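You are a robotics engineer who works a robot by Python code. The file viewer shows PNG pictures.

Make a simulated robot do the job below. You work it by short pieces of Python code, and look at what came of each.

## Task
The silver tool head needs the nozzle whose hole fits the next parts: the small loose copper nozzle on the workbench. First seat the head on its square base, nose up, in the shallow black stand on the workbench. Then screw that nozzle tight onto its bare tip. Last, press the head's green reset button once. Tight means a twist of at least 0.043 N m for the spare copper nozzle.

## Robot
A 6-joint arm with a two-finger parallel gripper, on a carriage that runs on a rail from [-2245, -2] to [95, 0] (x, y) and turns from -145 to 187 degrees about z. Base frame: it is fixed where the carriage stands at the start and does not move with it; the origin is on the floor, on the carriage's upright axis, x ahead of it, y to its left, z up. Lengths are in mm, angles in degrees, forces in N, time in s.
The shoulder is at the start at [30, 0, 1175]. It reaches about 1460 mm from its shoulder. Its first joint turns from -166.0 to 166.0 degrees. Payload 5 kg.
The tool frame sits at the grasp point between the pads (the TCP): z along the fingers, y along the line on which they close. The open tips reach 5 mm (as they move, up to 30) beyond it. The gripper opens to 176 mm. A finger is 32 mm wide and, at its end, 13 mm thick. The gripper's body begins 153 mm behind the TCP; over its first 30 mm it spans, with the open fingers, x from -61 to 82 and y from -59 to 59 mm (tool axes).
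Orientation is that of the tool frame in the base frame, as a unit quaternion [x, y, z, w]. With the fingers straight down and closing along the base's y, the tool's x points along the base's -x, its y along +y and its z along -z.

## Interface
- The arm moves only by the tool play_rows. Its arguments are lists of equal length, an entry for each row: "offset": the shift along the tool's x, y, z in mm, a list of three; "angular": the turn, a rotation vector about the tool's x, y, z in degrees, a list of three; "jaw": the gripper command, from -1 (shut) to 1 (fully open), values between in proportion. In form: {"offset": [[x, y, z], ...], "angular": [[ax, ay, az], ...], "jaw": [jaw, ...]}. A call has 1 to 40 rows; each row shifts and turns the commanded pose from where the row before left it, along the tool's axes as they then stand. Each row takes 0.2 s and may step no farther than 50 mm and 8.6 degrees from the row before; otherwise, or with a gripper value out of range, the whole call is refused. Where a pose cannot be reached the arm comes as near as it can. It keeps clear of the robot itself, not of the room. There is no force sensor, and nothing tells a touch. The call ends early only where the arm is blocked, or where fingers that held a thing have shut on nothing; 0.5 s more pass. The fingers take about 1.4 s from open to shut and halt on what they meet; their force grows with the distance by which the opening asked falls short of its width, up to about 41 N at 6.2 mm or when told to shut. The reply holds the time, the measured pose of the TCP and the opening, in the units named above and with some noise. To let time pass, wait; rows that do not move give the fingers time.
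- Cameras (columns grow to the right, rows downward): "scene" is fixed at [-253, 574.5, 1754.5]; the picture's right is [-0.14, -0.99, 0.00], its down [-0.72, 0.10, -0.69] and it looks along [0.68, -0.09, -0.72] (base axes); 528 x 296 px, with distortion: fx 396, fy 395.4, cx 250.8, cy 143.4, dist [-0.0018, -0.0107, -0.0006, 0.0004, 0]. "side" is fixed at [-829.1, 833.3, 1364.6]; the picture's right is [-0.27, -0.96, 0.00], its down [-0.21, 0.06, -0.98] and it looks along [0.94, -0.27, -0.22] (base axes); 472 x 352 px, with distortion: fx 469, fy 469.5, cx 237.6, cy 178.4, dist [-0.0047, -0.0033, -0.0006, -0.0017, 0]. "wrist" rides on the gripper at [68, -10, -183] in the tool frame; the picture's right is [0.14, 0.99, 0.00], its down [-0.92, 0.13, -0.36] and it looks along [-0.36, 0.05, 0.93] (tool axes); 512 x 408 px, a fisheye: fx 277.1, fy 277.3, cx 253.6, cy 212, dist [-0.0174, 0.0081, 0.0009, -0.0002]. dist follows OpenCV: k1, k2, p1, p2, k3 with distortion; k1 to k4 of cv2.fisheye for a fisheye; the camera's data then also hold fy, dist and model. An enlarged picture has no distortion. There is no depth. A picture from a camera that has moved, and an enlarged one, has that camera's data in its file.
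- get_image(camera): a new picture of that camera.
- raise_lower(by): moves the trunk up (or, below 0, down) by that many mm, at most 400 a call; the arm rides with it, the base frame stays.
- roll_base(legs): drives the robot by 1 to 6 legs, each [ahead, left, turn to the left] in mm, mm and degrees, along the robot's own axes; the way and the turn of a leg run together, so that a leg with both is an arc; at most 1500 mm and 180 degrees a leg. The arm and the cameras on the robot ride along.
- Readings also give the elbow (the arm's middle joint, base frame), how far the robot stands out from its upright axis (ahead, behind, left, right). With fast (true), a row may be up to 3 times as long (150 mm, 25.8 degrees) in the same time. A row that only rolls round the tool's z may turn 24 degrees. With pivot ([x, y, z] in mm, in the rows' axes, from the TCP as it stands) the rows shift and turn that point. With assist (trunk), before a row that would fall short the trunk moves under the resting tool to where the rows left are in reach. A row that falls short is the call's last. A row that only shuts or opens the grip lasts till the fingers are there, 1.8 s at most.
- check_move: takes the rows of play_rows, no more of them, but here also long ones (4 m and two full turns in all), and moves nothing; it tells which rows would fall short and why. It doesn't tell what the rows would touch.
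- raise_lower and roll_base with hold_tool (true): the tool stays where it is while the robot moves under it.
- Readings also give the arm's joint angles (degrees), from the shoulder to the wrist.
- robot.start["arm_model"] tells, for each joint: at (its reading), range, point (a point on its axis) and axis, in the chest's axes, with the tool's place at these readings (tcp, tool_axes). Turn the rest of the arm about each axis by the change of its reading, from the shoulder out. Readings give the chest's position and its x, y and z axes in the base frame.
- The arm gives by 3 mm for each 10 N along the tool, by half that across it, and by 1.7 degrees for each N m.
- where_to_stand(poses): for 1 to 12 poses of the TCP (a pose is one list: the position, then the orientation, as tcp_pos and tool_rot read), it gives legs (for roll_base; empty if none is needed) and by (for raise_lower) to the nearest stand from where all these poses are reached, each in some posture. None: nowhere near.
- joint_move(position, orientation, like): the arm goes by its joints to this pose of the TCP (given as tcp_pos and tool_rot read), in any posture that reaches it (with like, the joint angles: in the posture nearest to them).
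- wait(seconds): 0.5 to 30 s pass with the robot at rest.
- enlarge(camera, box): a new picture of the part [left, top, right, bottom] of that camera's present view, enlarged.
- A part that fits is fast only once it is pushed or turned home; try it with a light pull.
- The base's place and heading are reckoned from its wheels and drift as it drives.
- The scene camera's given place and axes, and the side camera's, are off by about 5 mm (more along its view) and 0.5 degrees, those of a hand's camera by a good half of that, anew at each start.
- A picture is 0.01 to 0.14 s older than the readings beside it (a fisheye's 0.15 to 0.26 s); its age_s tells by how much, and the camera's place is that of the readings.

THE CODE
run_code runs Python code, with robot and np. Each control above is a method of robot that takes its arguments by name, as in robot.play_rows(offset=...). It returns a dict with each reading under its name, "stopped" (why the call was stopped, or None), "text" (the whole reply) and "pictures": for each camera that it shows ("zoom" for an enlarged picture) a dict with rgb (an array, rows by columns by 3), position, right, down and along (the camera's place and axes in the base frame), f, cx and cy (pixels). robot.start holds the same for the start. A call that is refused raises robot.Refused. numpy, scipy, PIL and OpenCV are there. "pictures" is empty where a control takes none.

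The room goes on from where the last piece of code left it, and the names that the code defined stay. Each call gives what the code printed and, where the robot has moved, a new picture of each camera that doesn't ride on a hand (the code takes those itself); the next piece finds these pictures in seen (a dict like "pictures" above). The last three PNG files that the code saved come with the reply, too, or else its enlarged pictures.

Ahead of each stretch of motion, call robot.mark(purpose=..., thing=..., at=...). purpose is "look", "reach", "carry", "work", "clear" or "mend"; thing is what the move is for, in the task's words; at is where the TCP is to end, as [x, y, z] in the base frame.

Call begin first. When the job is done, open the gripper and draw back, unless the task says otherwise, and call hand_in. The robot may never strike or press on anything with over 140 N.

Request:
begin()

```text
The code runs in /workdir/runs/start0.
time_s: 0.0
tcp_pos: [672.8, 196.4, 1211.4]
tool_rot: [0.0, 1.0, 0.0, 0.0]
grip_width: 176.0
joint angles: [-17.1, 19.4, 0.0, 105.1, 0.0, 55.6, 17.1]
elbow: [276.6, 74.7, 1775.2]
trunk travel left (down, up): [-142.0, 208.0]
robot x, y, heading: [-2.3, -1.5, -0.1]
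stands out: [737.0, 2475.0, 407.0, 247.0]
chest position: [0.4, 1.0, 1173.8]
chest axes: [[1.0, 0.0, 0.0], [0.0, 1.0, 0.0], [0.0, 0.0, 1.0]]
at 0 s; pictures: scene, side
```

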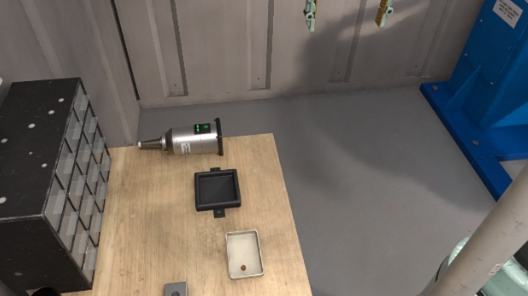

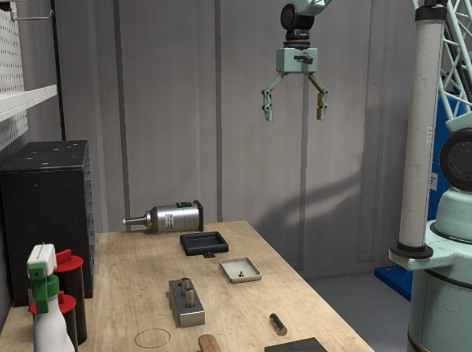

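```python
from PIL import Image
import cv2
print(robot.start.keys())
for k,v in robot.start.items():
    if k!='pictures': print(k, v)
def save(p,name):
    Image.fromarray(p['rgb']).save(name)
r=robot.enlarge(camera='scene',box=[125,95,245,175]); z1=r['pictures']['zoom']; save(z1,'a.png'); print({k:v for k,v in z1.items() if k!='rgb'}, z1['rgb'].shape)
r=robot.enlarge(camera='side',box=[115,180,235,270]); z2=r['pictures']['zoom']; save(z2,'b.png'); print({k:v for k,v in z2.items() if k!='rgb'}, z2['rgb'].shape)
r=robot.get_image(camera='wrist'); w0=r['pictures']['wrist']; save(w0,'c.png'); print({k:v for k,v in w0.items() if k!='rgb'})
```

```text
dict_keys(['stopped', 'text', 'time_s', 'tcp_pos', 'tool_rot', 'grip_width', 'joint angles', 'elbow', 'trunk travel left (down, up)', 'robot x, y, heading', 'stands out', 'chest position', 'chest axes', 'pictures', 'arm_model'])
stopped None
text time_s: 0.0
tcp_pos: [672.8, 196.4, 1211.4]
tool_rot: [0.0, 1.0, 0.0, 0.0]
grip_width: 176.0
joint angles: [-17.1, 19.4, 0.0, 105.1, 0.0, 55.6, 17.1]
elbow: [276.6, 74.7, 1775.2]
trunk travel left (down, up): [-142.0, 208.0]
robot x, y, heading: [-2.3, -1.5, -0.1]
stands out: [737.0, 2475.0, 407.0, 247.0]
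chest position: [0.4, 1.0, 1173.8]
chest axes: [[1.0, 0.0, 0.0], [0.0, 1.0, 0.0], [0.0, 0.0, 1.0]]
time_s 0.0
tcp_pos [672.8, 196.4, 1211.4]
tool_rot [0.0, 1.0, 0.0, 0.0]
grip_width 176.0
joint angles [-17.1, 19.4, 0.0, 105.1, 0.0, 55.6, 17.1]
elbow [276.6, 74.7, 1775.2]
trunk travel left (down, up) [-142.0, 208.0]
robot x, y, heading [-2.3, -1.5, -0.1]
stands out [737.0, 2475.0, 407.0, 247.0]
chest position [0.4, 1.0, 1173.8]
chest axes [[1.0, 0.0, 0.0], [0.0, 1.0, 0.0], [0.0, 0.0, 1.0]]
arm_model {'at': [-17.07, 19.37, 0.0, 105.05, 0.0, 55.58, 17.07], 'range': [[-164.0, 164.0], [-84.0, 118.0], [0.0, 0.0], [2.0, 147.0], [-164.0, 164.0], [-115.0, 115.0], [-172.0, 172.0]], 'point': [[30.0, 0.0, -178.0], [30.0, 0.0, 0.0], [91.8, 19.0, 183.9], [276.5, 75.7, 597.9], [419.5, 119.6, 550.0], [671.8, 197.1, 369.2], [671.8, 197.1, 299.2]], 'axis': [[0.0, 0.0, -1.0], [-0.2936, 0.9559, 0.0], [0.0, 0.0, 0.0], [-0.2936, 0.9559, 0.0], [0.7886, 0.2422, -0.5652], [-0.2936, 0.9559, -0.0001], [0.0001, 0.0, -1.0]], 'slides': [False, False, False, False, False, False, False], 'tcp': [671.8, 197.1, 36.2], 'tool_axes': [[-1.0, -0.0001, -0.0001], [-0.0001, 1.0, 0.0], [0.0001, 0.0, -1.0]]}
{'position': array([-253. ,  574.5, 1754.5]), 'right': array([-0.136 , -0.9907,  0.    ]), 'down': array([-0.7172,  0.0985, -0.6899]), 'along': array([ 0.6835, -0.0938, -0.7239]), 'f': 1464.6, 'cx': 507.4, 'cy': 179.0, 'age_s': 0.084} (296, 528, 3)
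{'position': array([-829.1,  833.3, 1364.6]), 'right': array([-0.2747, -0.9615,  0.    ]), 'down': array([-0.2103,  0.0601, -0.9758]), 'along': array([ 0.9382, -0.2681, -0.2188]), 'f': 1829.2, 'cx': 480.0, 'cy': -6.5, 'age_s': 0.071} (351, 472, 3)
{'position': array([ 603.4,  188.5, 1393.2]), 'right': array([-1.377e-01,  9.905e-01, -2.000e-04]), 'down': array([0.9234, 0.1284, 0.3616]), 'along': array([ 0.3583,  0.0497, -0.9323]), 'f': 277.1, 'cx': 253.6, 'cy': 212.0, 'fy': 277.3, 'dist': array([-0.0174,  0.0081,  0.0009, -0.0002]), 'model': 'fisheye', 'age_s': 0.183}
at 0 s; pictures: a.png, b.png, c.png
```

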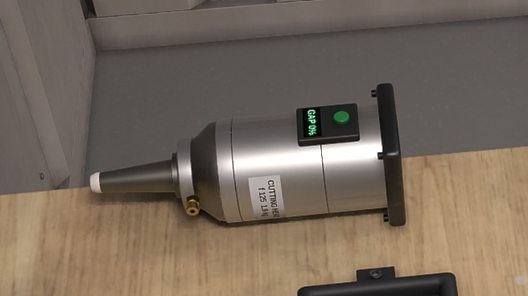

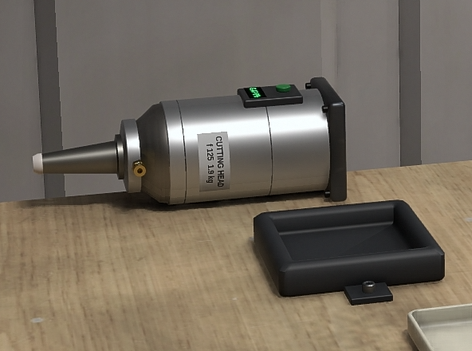

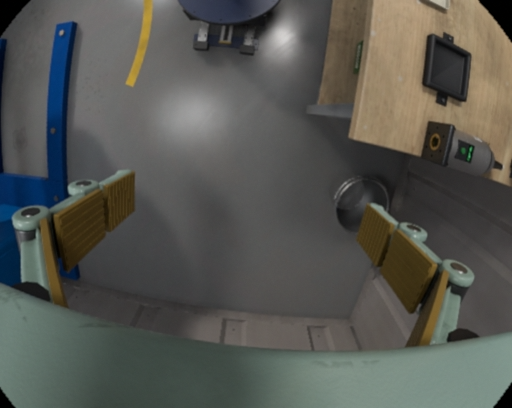

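```python
def zoom(cam,box,name,scale=2):
    r=robot.enlarge(camera=cam,box=box); z=r['pictures']['zoom']
    im=Image.fromarray(z['rgb']); im=im.resize((im.width*scale,im.height*scale),Image.LANCZOS); im.save(name)
    z['scale']=scale
    return z
z3=zoom('scene',[170,160,275,222],'a.png')
z4=zoom('scene',[150,222,280,296],'b.png')
z5=zoom('side',[160,245,270,330],'c.png')
```

```text
at 0 s; pictures: a.png, b.png, c.png
```

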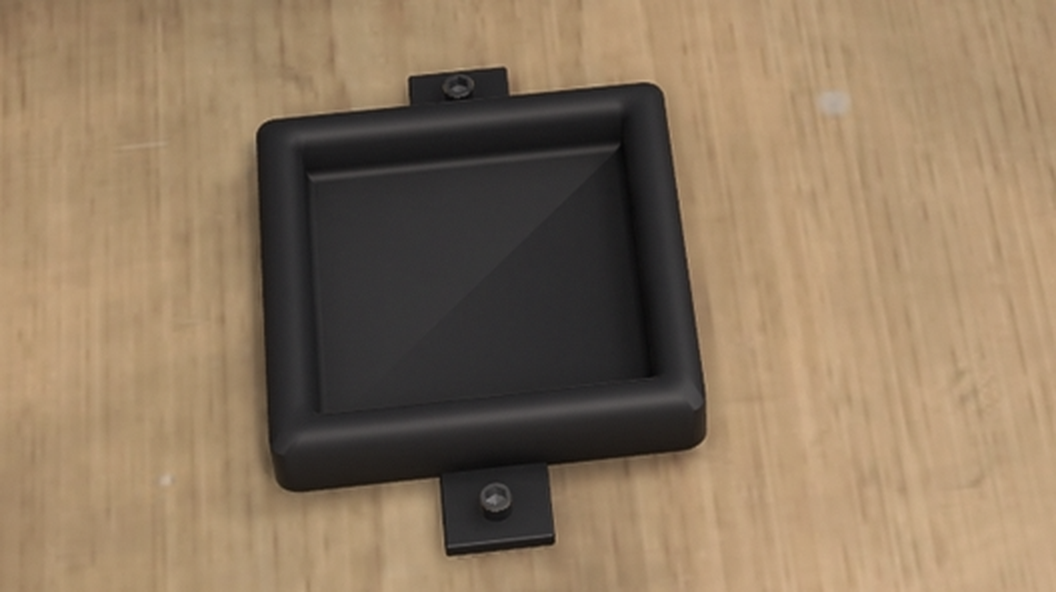

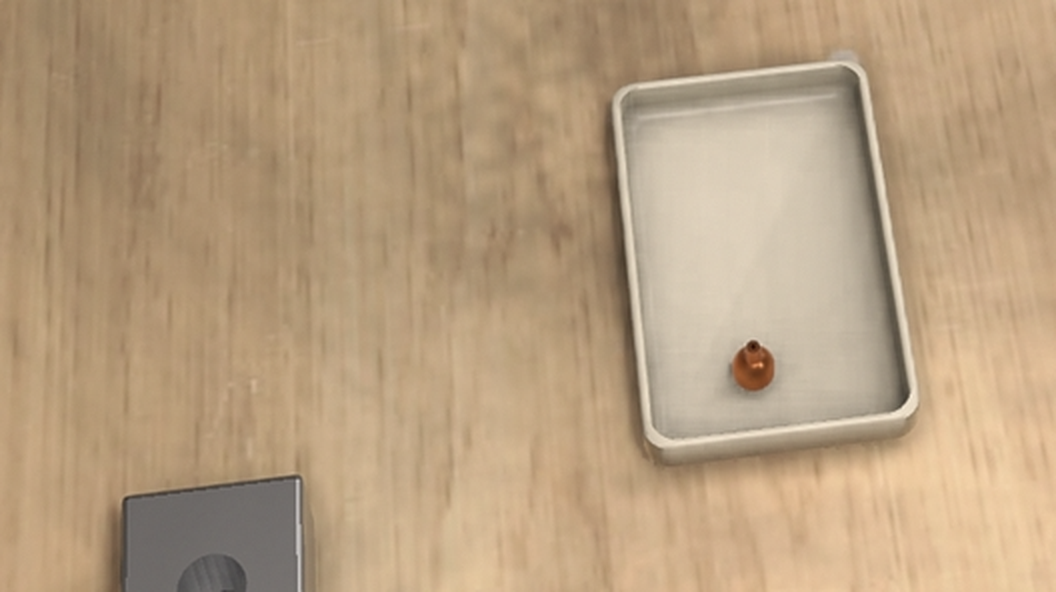

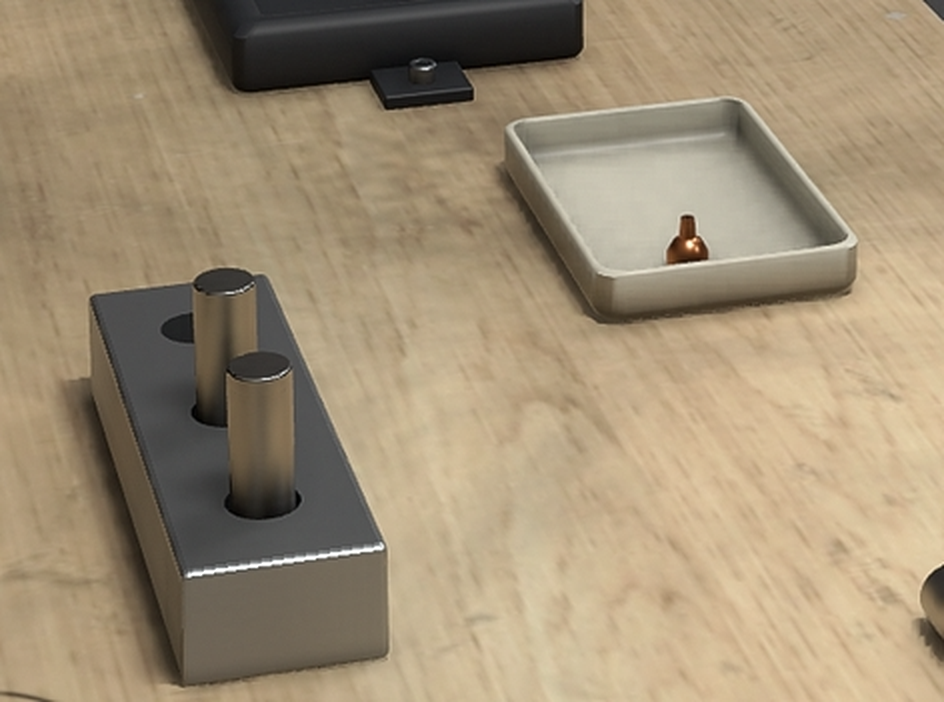

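```python
from scipy.spatial.transform import Rotation as Rot
np.set_printoptions(precision=2,suppress=True,linewidth=160)
def ray(p,uv):
    s=p.get('scale',1)
    u=(uv[0]+0.5)/s-0.5; v=(uv[1]+0.5)/s-0.5
    fx=p['f']; fy=p.get('fy',fx)
    K=np.array([[fx,0,p['cx']],[0,fy,p['cy']],[0,0,1.]])
    pt=np.array([[[u,v]]],float)
    if p.get('model')=='fisheye':
        x,y=cv2.fisheye.undistortPoints(pt,K,np.array(p['dist'],float)).ravel()
    elif 'dist' in p:
        x,y=cv2.undistortPoints(pt,K,np.array(p['dist'],float)).ravel()
    else: x,y=(u-p['cx'])/fx,(v-p['cy'])/fy
    d=x*np.array(p['right'])+y*np.array(p['down'])+np.array(p['along'])
    return np.array(p['position'],float),d/np.linalg.norm(d)
def tri(*obs):
    A=np.zeros((3,3));b=np.zeros(3);rs=[]
    for p,uv in obs:
        o,d=ray(p,uv); M=np.eye(3)-np.outer(d,d);A+=M;b+=M@o;rs.append((o,M))
    X=np.linalg.solve(A,b)
    return X,[round(float(np.linalg.norm(M@(X-o))),1) for o,M in rs]
def onz(p,uv,z):
    o,d=ray(p,uv); return o+d*(z-o[2])/d[2]
def proj(p,X):
    X=np.atleast_2d(X).astype(float)
    R=np.array([p['right'],p['down'],p['along']]); c=(X-p['position'])@R.T
    fx=p['f']; fy=p.get('fy',fx)
    K=np.array([[fx,0,p['cx']],[0,fy,p['cy']],[0,0,1.]])
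    if p.get('model')=='fisheye':
        uv=cv2.fisheye.projectPoints(c.reshape(-1,1,3),np.zeros(3),np.zeros(3),K,np.array(p['dist'],float))[0].reshape(-1,2)
    else:
        uv=cv2.projectPoints(c,np.zeros(3),np.zeros(3),K,np.array(p.get('dist',np.zeros(5)),float))[0].reshape(-1,2)
    s=p.get('scale',1)
    return (uv+0.5)*s-0.5
print('nozzle tip',tri((z4,(753,346)),(z5,(687,217))))
print('screw near',tri((z3,(495,494)),(z5,(422,63))))
print('head tip',tri((z1,(91,183)),(z2,(34,163))))
print('button',tri((z1,(342,116)),(z2,(284,86))))
print('brass',tri((z1,(192,210)),(z2,(140,171))))
print('tray corners',tri((z4,(620,90)),(z5,(510,123))),tri((z4,(858,65)),(z5,(738,99))),tri((z4,(912,412)),(z5,(853,243))),tri((z4,(652,444)),(z5,(603,276))))
z6=zoom('scene',[130,110,218,160],'a.png')
z7=zoom('scene',[160,110,248,160],'b.png')
z8=zoom('wrist',[410,105,512,187],'c.png')
```

```text
nozzle tip (array([170.3 , 536.55, 903.72]), [2.4, 2.4])
screw near (array([329.68, 579.58, 894.82]), [2.4, 2.4])
head tip (array([571.81, 791.62, 924.31]), [1.9, 1.9])
button (array([572.15, 593.03, 970.97]), [3.1, 3.1])
brass (array([533.8 , 713.67, 922.75]), [2.2, 2.2])
tray corners (array([261.36, 566.71, 899.77]), [2.5, 2.5]) (array([260.03, 493.12, 900.04]), [2.8, 2.8]) (array([145.59, 494.18, 901.16]), [2.5, 2.5]) (array([146.74, 568.2 , 899.76]), [2.3, 2.3])
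at 0 s; pictures: a.png, b.png, c.png
```

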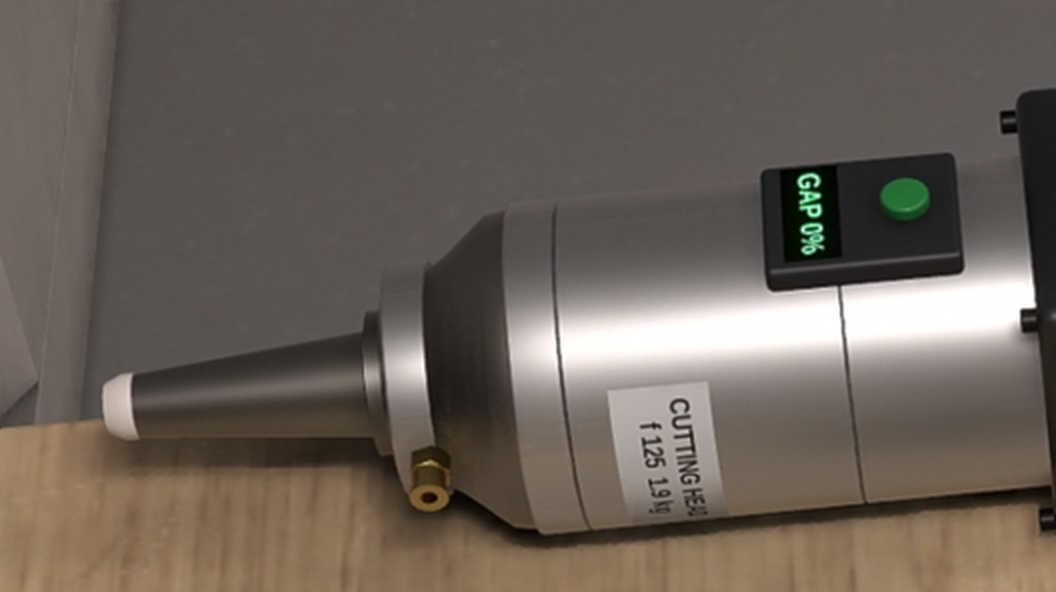

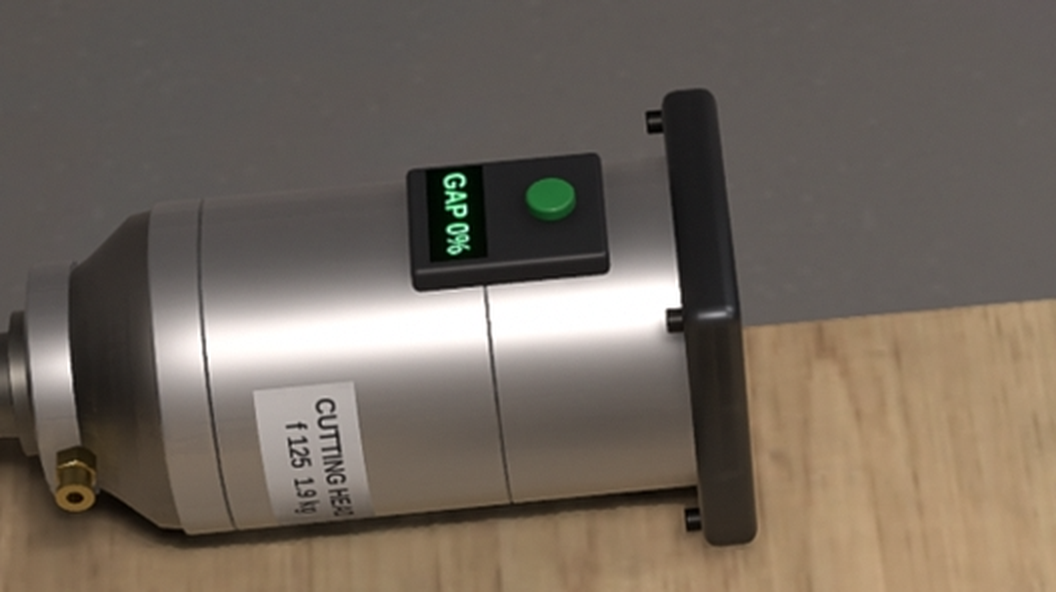

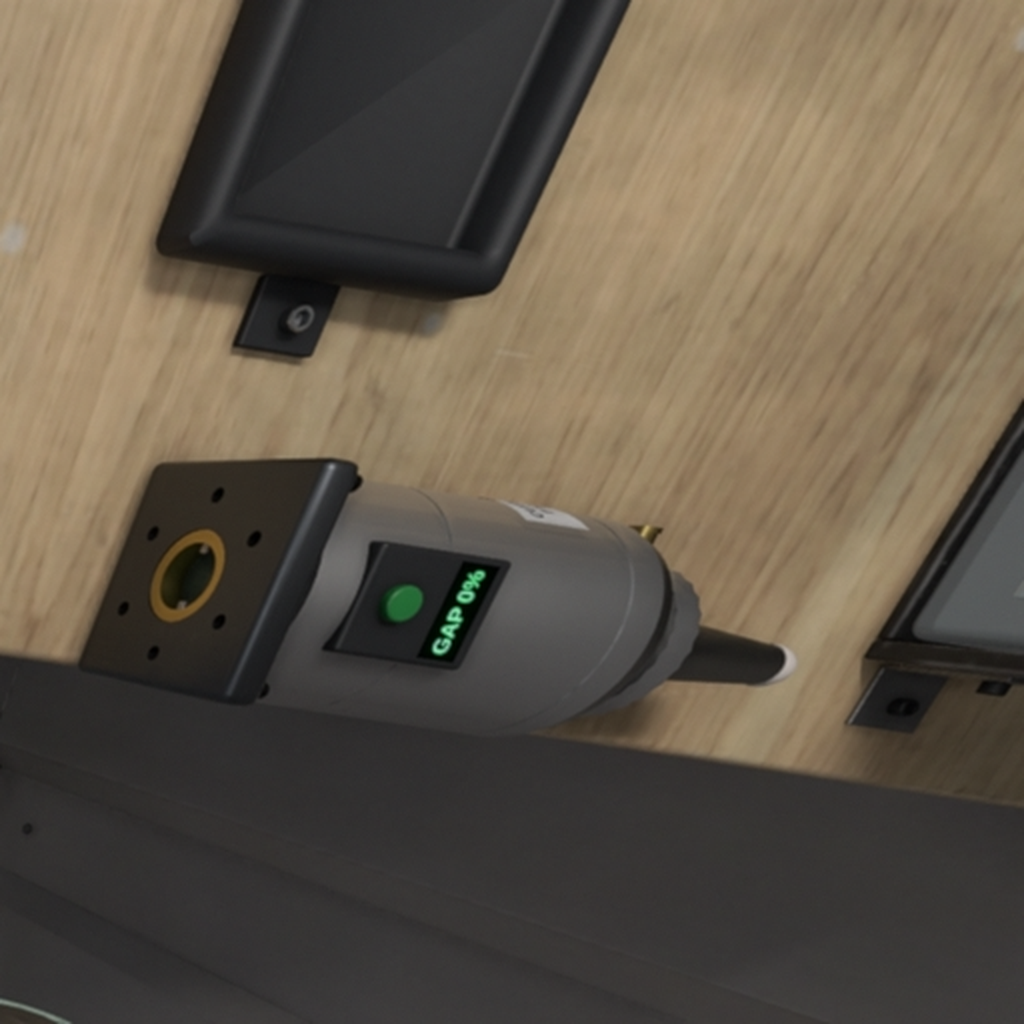

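```python
print({k:v for k,v in z8.items() if k!='rgb'})
z9=zoom('side',[150,192,230,252],'a.png')
z10=zoom('side',[250,45,340,125],'b.png')
z11=zoom('scene',[298,0,400,50],'c.png')
print('button',tri((z7,(550,195)),(z8,(404,602))), tri((z2,(284,86)),(z8,(404,602))))
print('screw far',tri((z3,(458,86)),(z8,(301,318))))
print('spot',tri((z3,(833,102)),(z8,(12,238))))
```

```text
{'position': array([ 603.4,  188.5, 1393.2]), 'right': array([-0.14,  0.99, -0.  ]), 'down': array([0.92, 0.13, 0.36]), 'along': array([ 0.36,  0.05, -0.93]), 'f': 596.2, 'cx': -381.3, 'cy': 470.9, 'age_s': 0.183, 'scale': 2}
button (array([584.85, 593.53, 961.28]), [3.8, 3.8]) (array([587.17, 593.03, 967.31]), [0.6, 0.6])
screw far (array([488.57, 579.44, 881.12]), [3.9, 3.9])
spot (array([475.57, 466.84, 869.7 ]), [3.6, 3.6])
at 0 s; pictures: a.png, b.png, c.png
```

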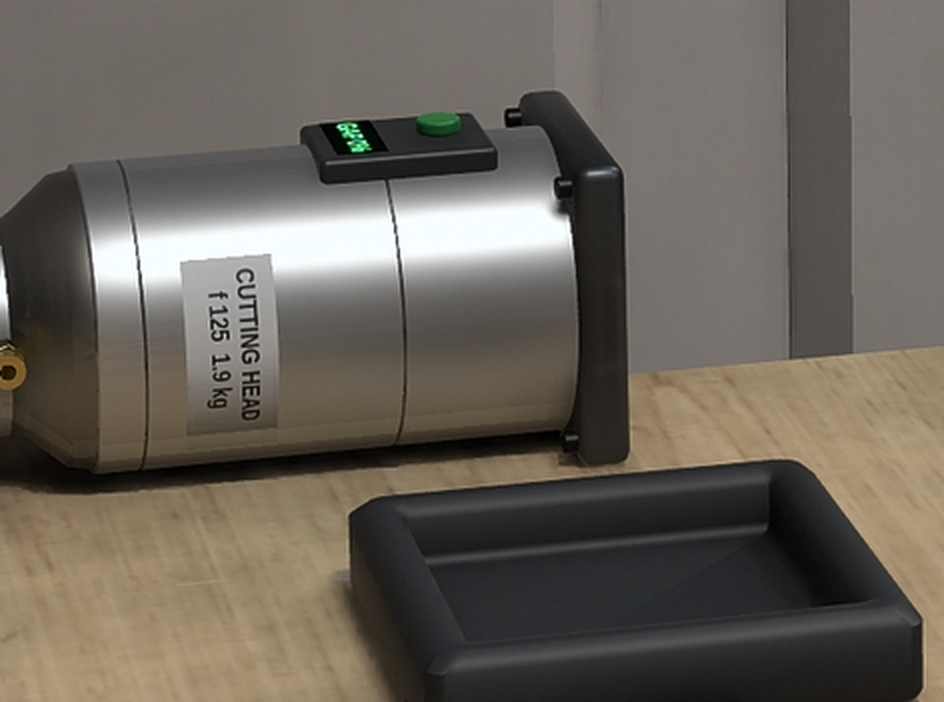

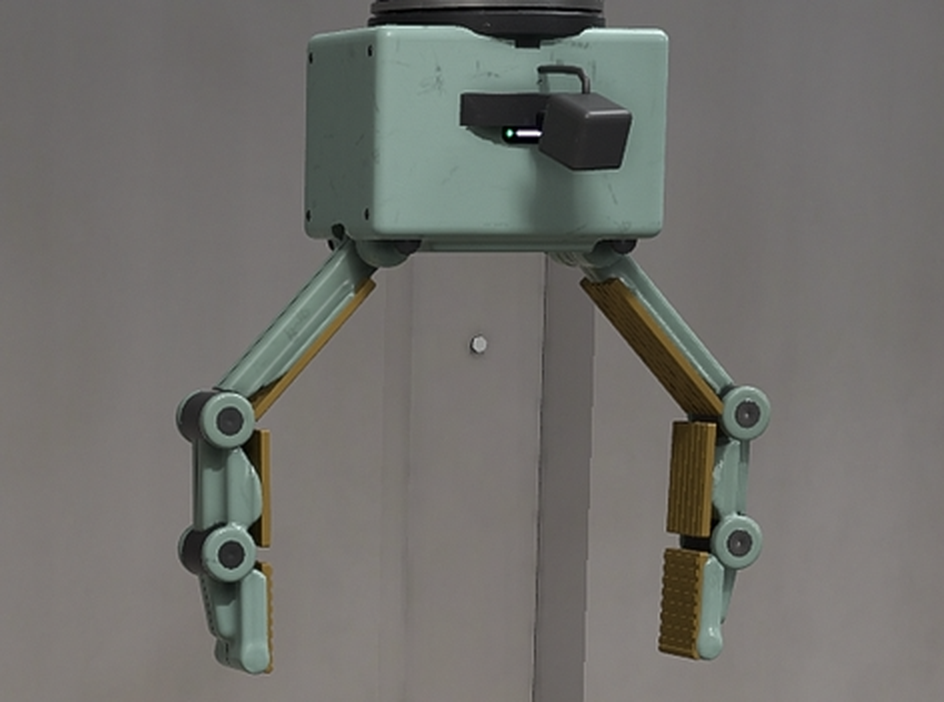

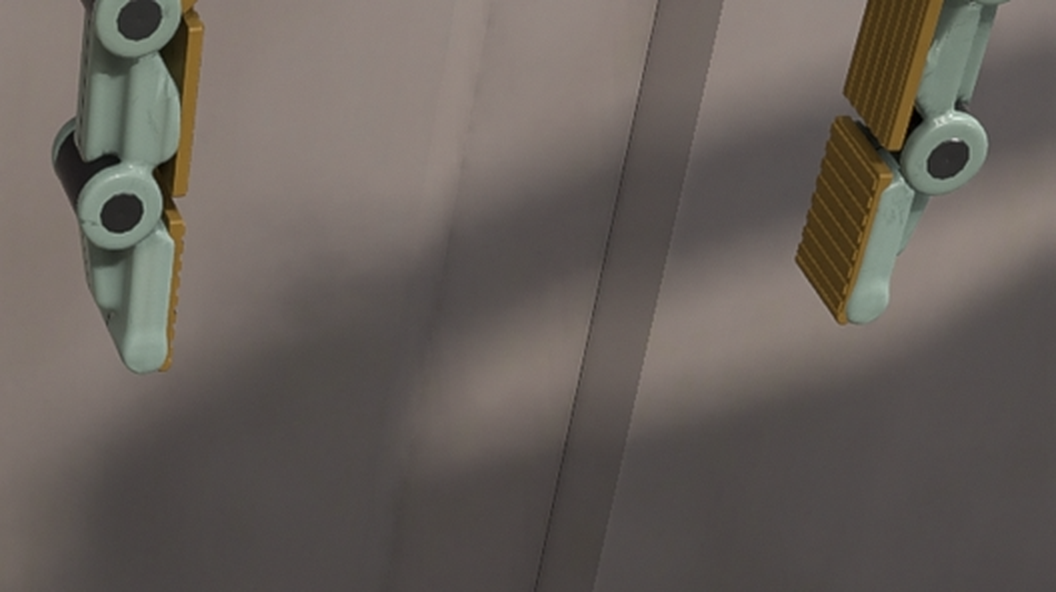

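```python
z12=zoom('wrist',[0,150,150,300],'a.png')
z13=zoom('wrist',[345,180,495,330],'b.png')
z14=zoom('wrist',[385,0,500,115],'c.png')
```

```text
at 0 s; pictures: a.png, b.png, c.png
```

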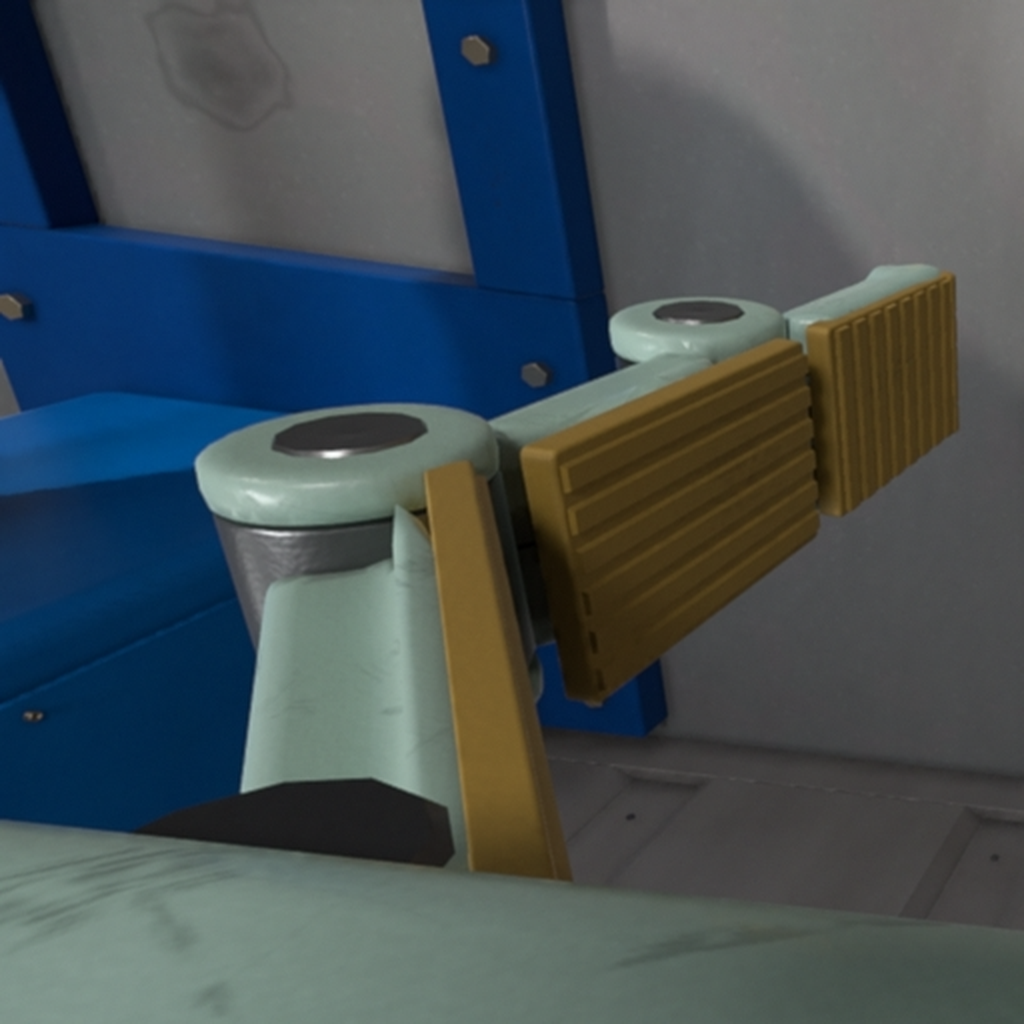

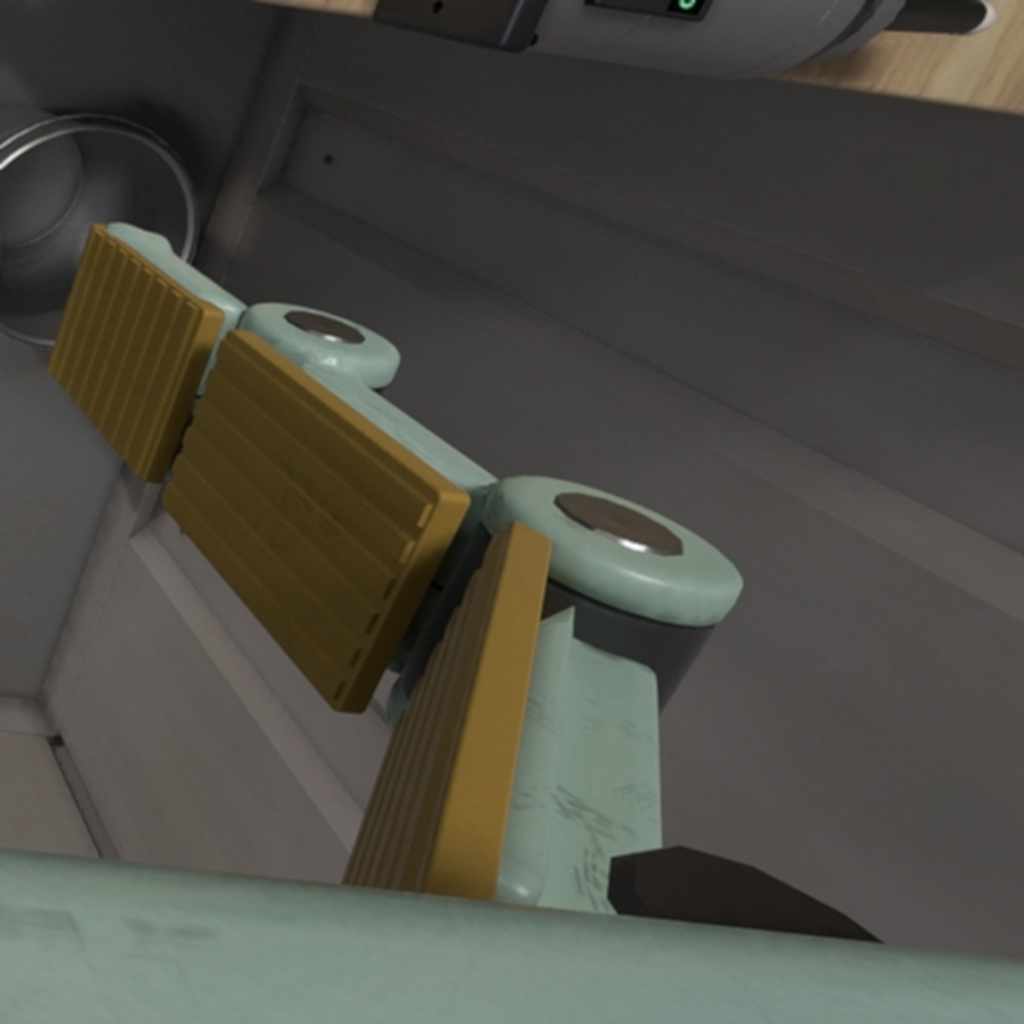

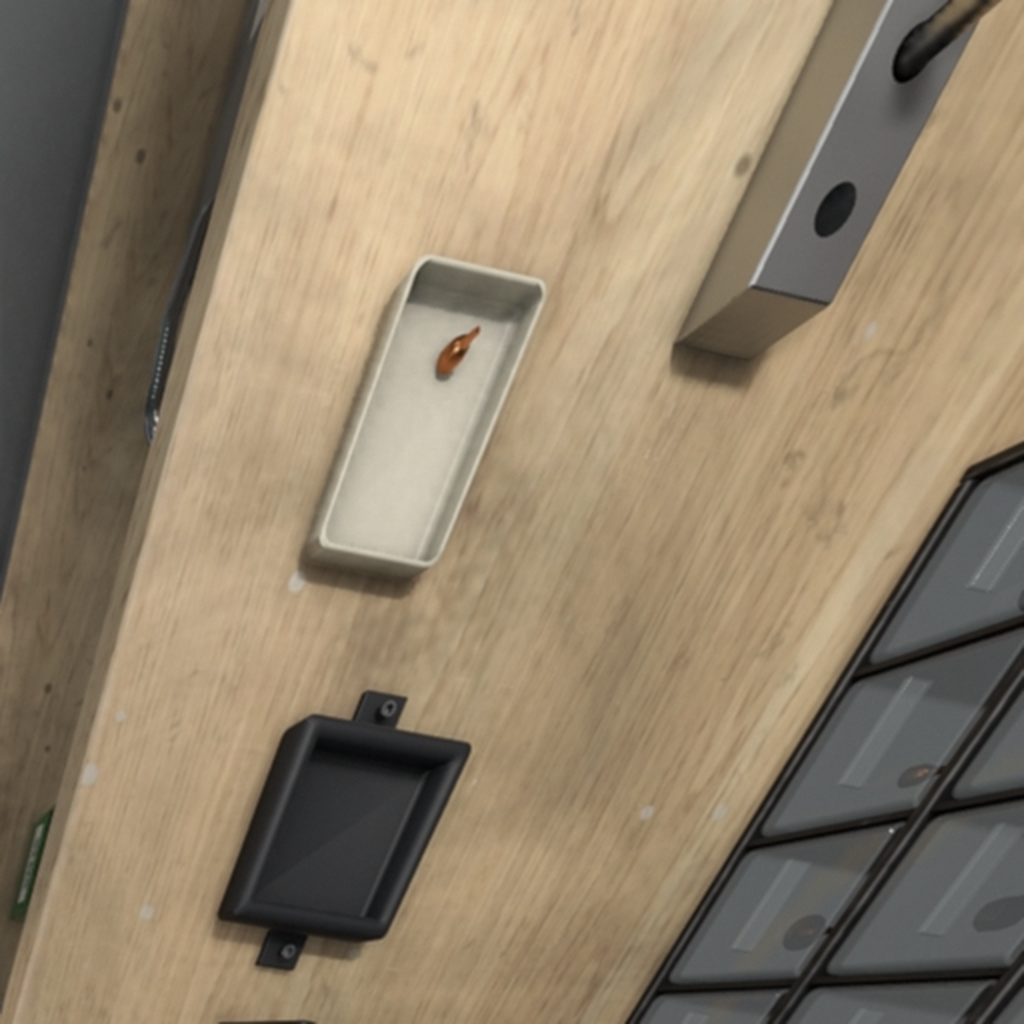

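```python
for i in range(3):
    r=robot.get_image(camera='wrist'); print(r['text'].replace('\n',' | ')); print(r['pictures']['wrist']['position'], r.keys())
```

```text
taken
[ 603.4  188.5 1393.2] dict_keys(['stopped', 'text', 'taken', 'pictures'])
taken
[ 603.4  188.5 1393.2] dict_keys(['stopped', 'text', 'taken', 'pictures'])
taken
[ 603.4  188.5 1393.2] dict_keys(['stopped', 'text', 'taken', 'pictures'])
at 0 s; pictures: none, as the robot has not moved
```

```python
from scipy.optimize import least_squares
def pose_of(r): return np.array(r['tcp_pos'],float), Rot.from_quat(r['tool_rot']).as_matrix()
P0,R0=pose_of(robot.start)
def camR(p): 
    M=np.array([p['right'],p['down'],p['along']]).T
    u,s,vt=np.linalg.svd(M); return u@vt
print(R0.T@(w0['position']-P0)); print((R0.T@camR(w0)).round(4).tolist())
for z in (z1,z3,z4,z6,z7,z11): z['cam']='scene'
for z in (z2,z5,z9,z10): z['cam']='side'
for z in (w0,z8,z12,z13,z14): z['cam']='wrist'
for z in (z1,z2,z3,z4,z5,z6,z7,z8,z9,z10,z11,z12,z13,z14,w0): z['st']=0
ST={0:(P0,R0)}
OBS={ # world points
 'noz':[(z4,(753,346)),(z5,(687,217)),(z14,(477,328))],
 'scrN':[(z3,(495,494)),(z5,(422,63)),(z14,(389,708))],
 'scrF':[(z3,(458,86)),(z8,(301,318)),(z14,(289,951))],
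 'btn':[(z7,(550,195)),(z9,(438,119)),(z8,(405,602))],
 'spot':[(z3,(833,102)),(z8,(12,238)),(z14,(146,912))],
 'spot2':[(z3,(166,480)),(z5,(139,96)),(z14,(473,780))],
 'brass':[(z6,(429,496)),(z9,(8,372))],
 'hole':[(z4,(212,580)),(z14,(835,209))],
 'blk1':[(z4,(300,477)),(z5,(266,274)),(z14,(753,286))],
 'blk2':[(z4,(124,498)),(z5,(90,296)),(z14,(830,303))],
 'tr1':[(z4,(621,91)),(z5,(511,123)),(z14,(432,564))],
 'tr2':[(z4,(858,66)),(z5,(738,99)),(z14,(322,543))],
 'tr3':[(z4,(911,412)),(z5,(852,243)),(z14,(424,260))],
 'tr4':[(z4,(653,443)),(z5,(603,276)),(z14,(543,284))],
}
del OBS['hole']
# gripper points: function of shape parameters g
def gp(g,name):
    xc,yd,zd,ym,zm,xp,yp,zp=g
    return {'d+':(xc,yd,zd),'d-':(xc,-yd,zd),'m+':(xc,ym,zm),'m-':(xc,-ym,zm),'t++':(xp,yp,zp),'t+-':(-xp,yp,zp),'t-+':(xp,-yp,zp),'t--':(-xp,-yp,zp)}[name]
GOBS=[('d+',z10,(229,553)),('d+',z11,(121,212)),('d+',z13,(325,326)),
('d-',z10,(739,542)),('d-',z11,(948,158)),('d-',z12,(699,312)),
('m+',z10,(229,420)),('m+',z11,(140,19)),('m+',z13,(618,523)),
('m-',z10,(747,412)),('m-',z12,(349,433)),
('t++',z10,(272,671)),('t++',z11,(169,371)),('t++',z13,(95,226)),('t+-',z13,(49,369)),
('t-+',z10,(694,659)),('t-+',z11,(839,323)),('t-+',z12,(955,274)),
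('t--',z10,(659,650)),('t--',z11,(796,260)),('t--',z12,(958,429))]
CAL={c:np.zeros(6) for c in ('scene','side','wrist')}
def corr(p,cal=None):
    c=(cal or CAL)[p['cam']]
    R=p.setdefault('_R',camR(p)); q=dict(p)
    q['position']=np.array(p['position'])+R@c[:3]
    R2=R@Rot.from_rotvec(np.radians(c[3:])).as_matrix()
    q['right'],q['down'],q['along']=R2.T
    return q
def camdir(p,uv):
    o,d=ray(p,uv); M=np.array([p['right'],p['down'],p['along']]).T
    d=np.linalg.solve(M,d); return d/np.linalg.norm(d)
def BA():
    names=list(OBS)
    X0=np.concatenate([np.zeros(18),[18,103,-40,103,-92,15,88,5],np.zeros(3)]+[tri(*OBS[n])[0] for n in names])
    ob=[(i,p,camdir(p,uv)) for i,n in enumerate(names) for p,uv in OBS[n]]
    gob=[(n,p,camdir(p,uv)) for n,p,uv in GOBS]
    sig={'scene':0.0005,'side':0.0005,'wrist':0.0015}
    def res(x):
        cal={'scene':x[:6],'side':x[6:12],'wrist':x[12:18]}; g=x[18:26]; dP=x[26:29]; X=x[29:].reshape(-1,3)
        out=[cal['scene']/[3,3,5,.3,.3,.3],cal['side']/[3,3,5,.3,.3,.3],cal['wrist']/[2,2,3,.2,.2,.2],[(g[6]-88)/0.7,(g[7]-5)/1.,(g[5]-15)/1.5],dP/0.8]
        def one(p,d,W,k=1):
            q=corr(p,cal); v=np.array([q['right'],q['down'],q['along']])@(W-q['position']); v/=np.linalg.norm(v)
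            return (v-d)/sig[p['cam']]/k
        for i,p,d in ob: out.append(one(p,d,X[i]))
        for n,p,d in gob:
            P,R=ST[p['st']]; out.append(one(p,d,P+dP+R@np.array(gp(g,n)),1.3))
        return np.concatenate(out)
    s=least_squares(res,X0)
    x=s.x; cov=np.linalg.inv(s.jac.T@s.jac); sd=np.sqrt(np.diag(cov))
    print('cost',s.cost,len(s.fun)); 
    for i,c in enumerate(('scene','side','wrist')): CAL[c]=x[6*i:6*i+6]; print(c,x[6*i:6*i+6],sd[6*i:6*i+6])
    print('g',x[18:26],x[26:29])
    for i,n in enumerate(names): print(n,x[29+3*i:32+3*i],sd[29+3*i:32+3*i])
    return s
s=BA()
```

```text
[  69.4   -7.9 -181.8]
[[0.1377, -0.9234, -0.3582], [0.9905, 0.1284, 0.0497], [0.0002, -0.3617, 0.9323]]
cost 14.868702354950864 201
scene [-0.22 -1.59  4.72  0.36 -0.13 -0.24] [1.95 2.43 2.8  0.13 0.11 0.07]
side [ 1.59  0.56 -1.7   0.01  0.03  0.13] [2.09 2.48 4.01 0.1  0.08 0.1 ]
wrist [ 1.19  1.43 -1.57  0.15 -0.01 -0.23] [0.86 0.87 1.23 0.14 0.13 0.06]
g [ 17.37 106.01 -39.76 107.27 -89.66  15.74  88.67   5.23] [-0.23 -0.11 -0.15]
noz [181.83 533.76 898.16] [1.78 1.27 1.77]
scrN [341.98 577.72 890.14] [1.62 1.33 1.77]
scrF [489.44 577.89 889.54] [1.4  1.39 1.82]
btn [584.95 592.79 968.3 ] [1.38 1.34 1.66]
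spot [477.28 466.01 878.85] [1.35 1.22 1.77]
spot2 [365.91 667.57 879.31] [1.68 1.48 1.87]
brass [545.08 713.46 920.44] [2.21 1.58 2.13]
blk1 [154.54 663.56 908.74] [1.88 1.45 1.85]
blk2 [154.78 711.89 908.43] [1.91 1.53 1.89]
tr1 [273.29 564.22 894.47] [1.69 1.3  1.76]
tr2 [272.96 490.27 894.07] [1.64 1.22 1.71]
tr3 [157.95 491.21 894.62] [1.8  1.24 1.76]
tr4 [158.29 565.31 893.92] [1.83 1.32 1.81]
at 0 s; pictures: none, as the robot has not moved
```

```python
def T(*obs): return tri(*[(corr(p),uv) for p,uv in obs])
def Z(p,uv,z): return onz(corr(p),uv,z)
print('bolt top far',T((z7,(647,122)),(z9,(507,118))))
print('bolt top near',T((z7,(668,321)),(z9,(556,188))))
print('bolt bottom near',T((z7,(686,520)),(z9,(564,443))))
print('tip',T((z6,(104,405)),(z2,(34,163))))
print('panel corners',T((z7,(407,171)),(z9,(301,128)),(z8,(459,667))),T((z7,(601,154)),(z9,(470,113)),(z8,(335,647))),T((z7,(609,255)),(z9,(497,148)),(z8,(386,543))),T((z7,(413,272)),(z9,(322,163)),(z8,(509,561))))
print('plate bottom near',T((z7,(756,540)),(z9,(630,458)),(z8,(155,464))))
print('plate top near',T((z7,(738,308)),(z9,(622,168)),(z8,(330,458))))
print('plate top far',T((z7,(712,89)),(z9,(558,91)),(z8,(229,702))))
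print('plate bottom far',Z(z8,(79,667),879))
print('stand floor corners',T((z3,(621,143)),(z9,(768,522))),T((z3,(309,175)),(z9,(420,552))))
for z in (879,):
    print('outer bottom',Z(z3,(280,492),z),Z(z3,(707,446),z),Z(z5,(236,92),z),Z(z5,(584,53),z),Z(z8,(155,252),z))
for z in (895,897,900):
    print(z,[Z(z3,uv,z) for uv in [(257,121),(662,82),(704,402),(271,446)]],[Z(z9,uv,z) for uv in [(352,505),(800,460),(922,620),(430,672)]])
print('bench corner',Z(z8,(0,657),879),Z(z8,(1023,806),879),Z(z14,(292,0),879),Z(z14,(15,1000),879))
print('cab',Z(z8,(866,658),879),Z(z8,(848,722),879))
z15=zoom('side',[165,218,245,278],'a.png'); z15['cam']='side'; z15['st']=0
z16=zoom('wrist',[412,30,482,108],'b.png'); z16['cam']='wrist'; z16['st']=0
z17=zoom('side',[0,0,240,330],'c.png'); z17['cam']='side'; z17['st']=0
```

```text
bolt top far (array([620.26, 567.49, 957.05]), [0.1, 0.1])
bolt top near (array([550.05, 567.41, 956.44]), [0.1, 0.1])
bolt bottom near (array([550.24, 567.02, 885.32]), [0.2, 0.2])
tip (array([584.72, 792.21, 921.65]), [0.9, 0.9])
panel corners (array([603.03, 627.23, 963.64]), [0.0, 0.2, 0.2]) (array([602.76, 580.22, 964.03]), [0.6, 0.6, 0.0]) (array([567.09, 580.22, 964.1 ]), [0.5, 0.3, 0.8]) (array([567.08, 626.86, 963.52]), [0.3, 0.1, 0.4])
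plate bottom near (array([545.06, 550.24, 881.28]), [0.1, 0.4, 0.4])
plate top near (array([544.82, 550.62, 962.73]), [0.8, 0.7, 0.4])
plate top far (array([625.82, 551.66, 962.29]), [1.3, 0.2, 1.3])
plate bottom far [625.74 553.52 879.  ]
stand floor corners (array([460.49, 531.72, 890.2 ]), [0.1, 0.1]) (array([458.01, 622.38, 892.53]), [0.8, 0.8])
outer bottom [358.26 636.62 879.  ] [358.04 518.1  879.  ] [361.1 636.3 879. ] [362.41 517.06 879.  ] [474.03 521.34 879.  ]
895 [array([478.82, 637.38, 895.  ]), array([478.21, 517.42, 895.  ]), array([361.57, 518.27, 895.  ]), array([362.51, 637.36, 895.  ])] [array([489.68, 633.44, 895.  ]), array([491.44, 515.88, 895.  ]), array([369.81, 515.43, 895.  ]), array([369.25, 634.49, 895.  ])]
897 [array([477.12, 637.23, 897.  ]), array([476.52, 517.56, 897.  ]), array([360.15, 518.4 , 897.  ]), array([361.08, 637.22, 897.  ])] [array([484.05, 634.29, 897.  ]), array([485.81, 517.23, 897.  ]), array([364.69, 516.78, 897.  ]), array([364.14, 635.34, 897.  ])]
900 [array([474.57, 637.01, 900.  ]), array([473.97, 517.75, 900.  ]), array([358.01, 518.6 , 900.  ]), array([358.94, 636.99, 900.  ])] [array([475.61, 635.56, 900.  ]), array([477.35, 519.25, 900.  ]), array([357.01, 518.8 , 900.  ]), array([356.47, 636.6 , 900.  ])]
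bench corner [626.49 518.74 879.  ] [624.4 990.9 879. ] [ 73.6 387.5 879. ] [551.44 384.37 879.  ]
cab [574.97 881.9  879.  ] [601.05 891.2  879.  ]
at 0 s; pictures: a.png, b.png, c.png
```

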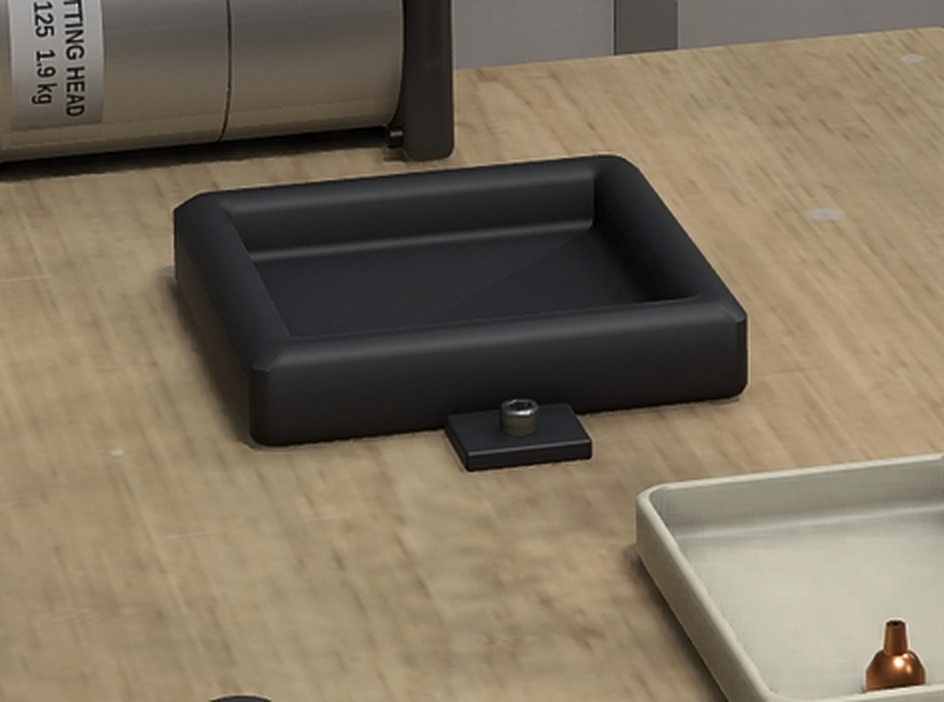

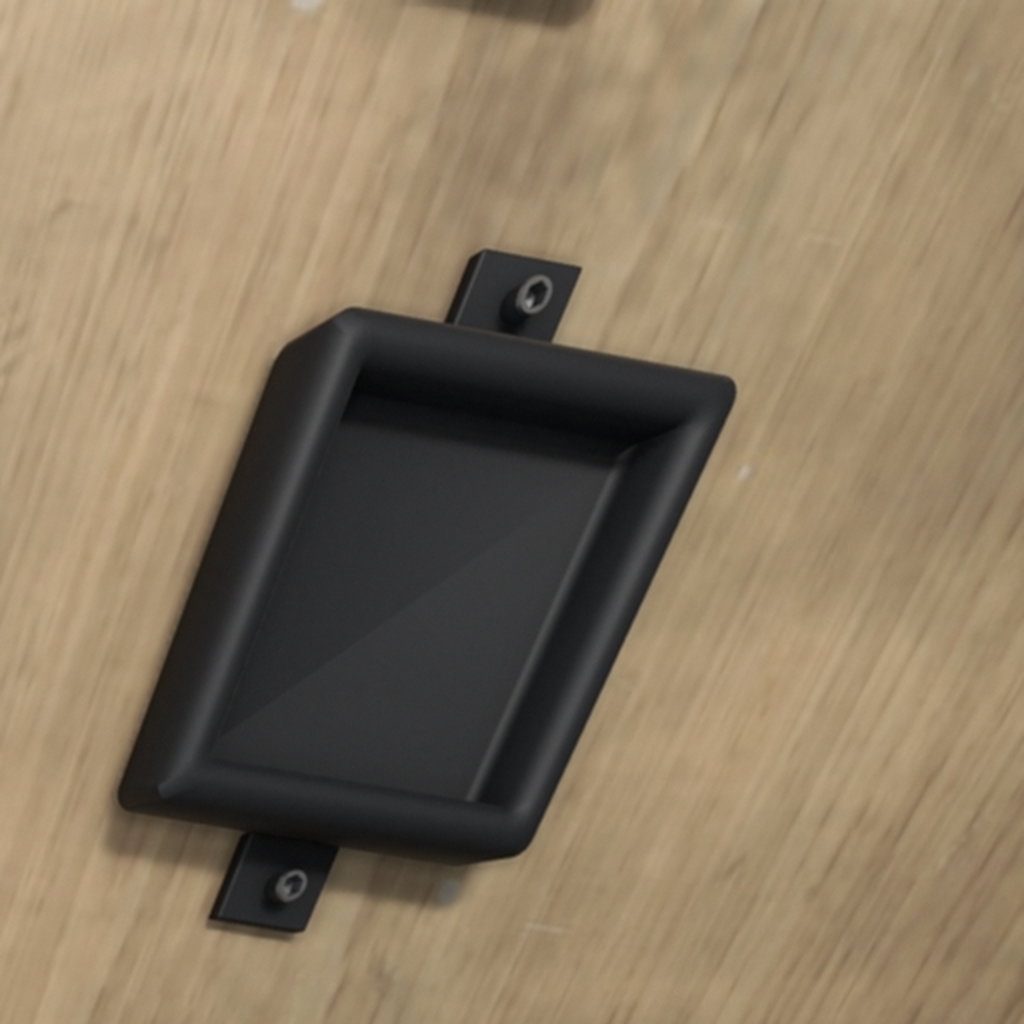

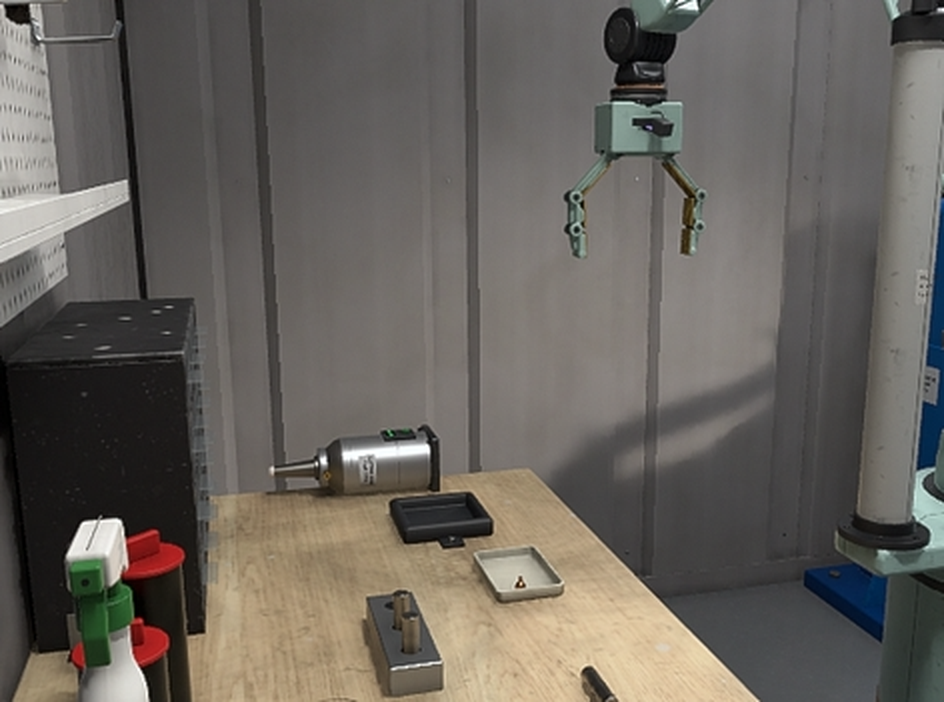

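```python
sc=dict(robot.start['pictures']['scene']); sc['cam']='scene'; sd=dict(robot.start['pictures']['side']); sd['cam']='side'
print('cab top far',T((sc,(80,77)),(z17,(193,298))),'near',T((sc,(43,215)),(z17,(183,357))))
AM=robot.start['arm_model']; CH=np.array(robot.start['chest position'])
def fk(q):
    M=np.eye(4)
    for i in range(7):
        if i==2: continue
        a=np.array(AM['axis'][i]); a/=np.linalg.norm(a); p=np.array(AM['point'][i])
        Ri=Rot.from_rotvec(a*np.radians(q[i]-AM['at'][i])).as_matrix()
        E=np.eye(4);E[:3,:3]=Ri;E[:3,3]=p-Ri@p; M=M@E
    return M[:3,:3]@np.array(AM['tcp'])+M[:3,3]+np.array([0,0,1175.]), M[:3,:3]@np.array(AM['tool_axes']).T
def ik(P,R,q0):
    def f(x):
        q=np.insert(x,2,0); p,r=fk(q)
        return np.r_[p-P,300*Rot.from_matrix(R.T@r).as_rotvec()]
    s=least_squares(f,np.delete(np.array(q0,float),2)); return np.insert(s.x,2,0)
def Rx(a): return Rot.from_euler('x',a,degrees=True).as_matrix()
def Ry(a): return Rot.from_euler('y',a,degrees=True).as_matrix()
def Rz(a): return Rot.from_euler('z',a,degrees=True).as_matrix()
for yaw in (-90,90):
  for a in (15,25):
    print('yaw',yaw,'a',a)
    q=np.array(AM['at'])
    for t in np.linspace(0,1,6): q=ik(P0+(np.array([585,629,927])-P0)*t,Rx(-a*t)@Rz(yaw*t)@R0,q)
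    print(q)
    for t in np.linspace(0,1,7):
        q=ik(np.array([585,629,1040])*(1-t)+t*np.array([416,572,1040]),Rx(-a+90*t)@Rz(yaw)@R0,q); print('  ',q)
    print(ik(np.array([416,572,968]),Rx(-a+90)@Rz(yaw)@R0,q))
```

```text
cab top far (array([ 574.64,  879.04, 1177.85]), [0.2, 0.2]) near (array([ 181.31,  879.61, 1172.46]), [0.2, 0.2])
yaw -90 a 15
[-52.18  51.51   0.    82.66 -10.75  58.25 148.85]
   [-52.18  45.61   0.    79.77  -9.93  66.89 147.08]
   [-49.62  38.13   0.    94.47   0.    47.4  139.62]
   [-46.41  32.82   0.   107.79  20.87  30.07 119.15]
   [-42.69  30.26   0.   119.79  69.32  23.13  69.13]
   [-38.79  31.23   0.   130.24 109.51  35.78  25.07]
   [-35.29  36.4    0.   138.62 122.77  57.21   4.84]
   [-32.97  45.6    0.   144.18 124.74  80.46  -8.3 ]
[-32.97  54.33   0.   142.6  125.51  84.57 -14.2 ]
yaw -90 a 25
[-54.2   55.92   0.    74.84 -15.19  70.61 151.99]
   [-54.2   50.2    0.    72.26 -14.6   78.63 149.78]
   [-52.12  41.64   0.    87.6   -7.15  58.89 146.26]
   [-49.36  34.95   0.   101.52   5.08  39.85 135.56]
   [-45.96  30.57   0.   114.26  34.94  24.53 105.31]
   [-42.12  29.23   0.   125.73  90.26  25.18  47.55]
   [-38.24  31.82   0.   135.58 118.19  43.05  14.55]
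   [-34.99  38.89   0.   143.14 125.75  66.18  -1.81]
[-34.99  47.62   0.   142.58 128.31  71.1   -8.82]
yaw 90 a 15
[-52.19  51.52   0.    82.65 -10.75  58.25 -31.14]
   [-52.19  45.61   0.    79.77  -9.93  66.89 -32.92]
   [-49.62  38.13   0.    94.47   0.    47.41 -40.37]
   [-46.41  32.82   0.   107.78  20.86  30.08 -60.85]
   [ -42.69   30.26    0.    119.78   69.31   23.13 -110.86]
   [ -38.79   31.23    0.    130.23  109.51   35.78 -154.92]
   [ -35.29   36.39    0.    138.62  122.77   57.21 -175.15]
   [ -32.97   45.59    0.    144.18  124.74   80.45 -188.3 ]
[ -32.97   54.32    0.    142.6   125.51   84.57 -194.19]
yaw 90 a 25
[-54.21  55.92   0.    74.83 -15.19  70.61 -28.01]
   [-54.21  50.21   0.    72.25 -14.6   78.63 -30.22]
   [-52.12  41.64   0.    87.59  -7.15  58.89 -33.74]
   [-49.36  34.95   0.   101.51   5.08  39.85 -44.43]
   [-45.96  30.57   0.   114.26  34.93  24.53 -74.68]
   [ -42.13   29.23    0.    125.73   90.25   25.18 -132.44]
   [ -38.25   31.82    0.    135.57  118.19   43.05 -165.44]
   [ -35.     38.88    0.    143.14  125.75   66.17 -181.81]
[ -35.     47.61    0.    142.58  128.31   71.1  -188.81]
at 0 s; pictures: none, as the robot has not moved
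```

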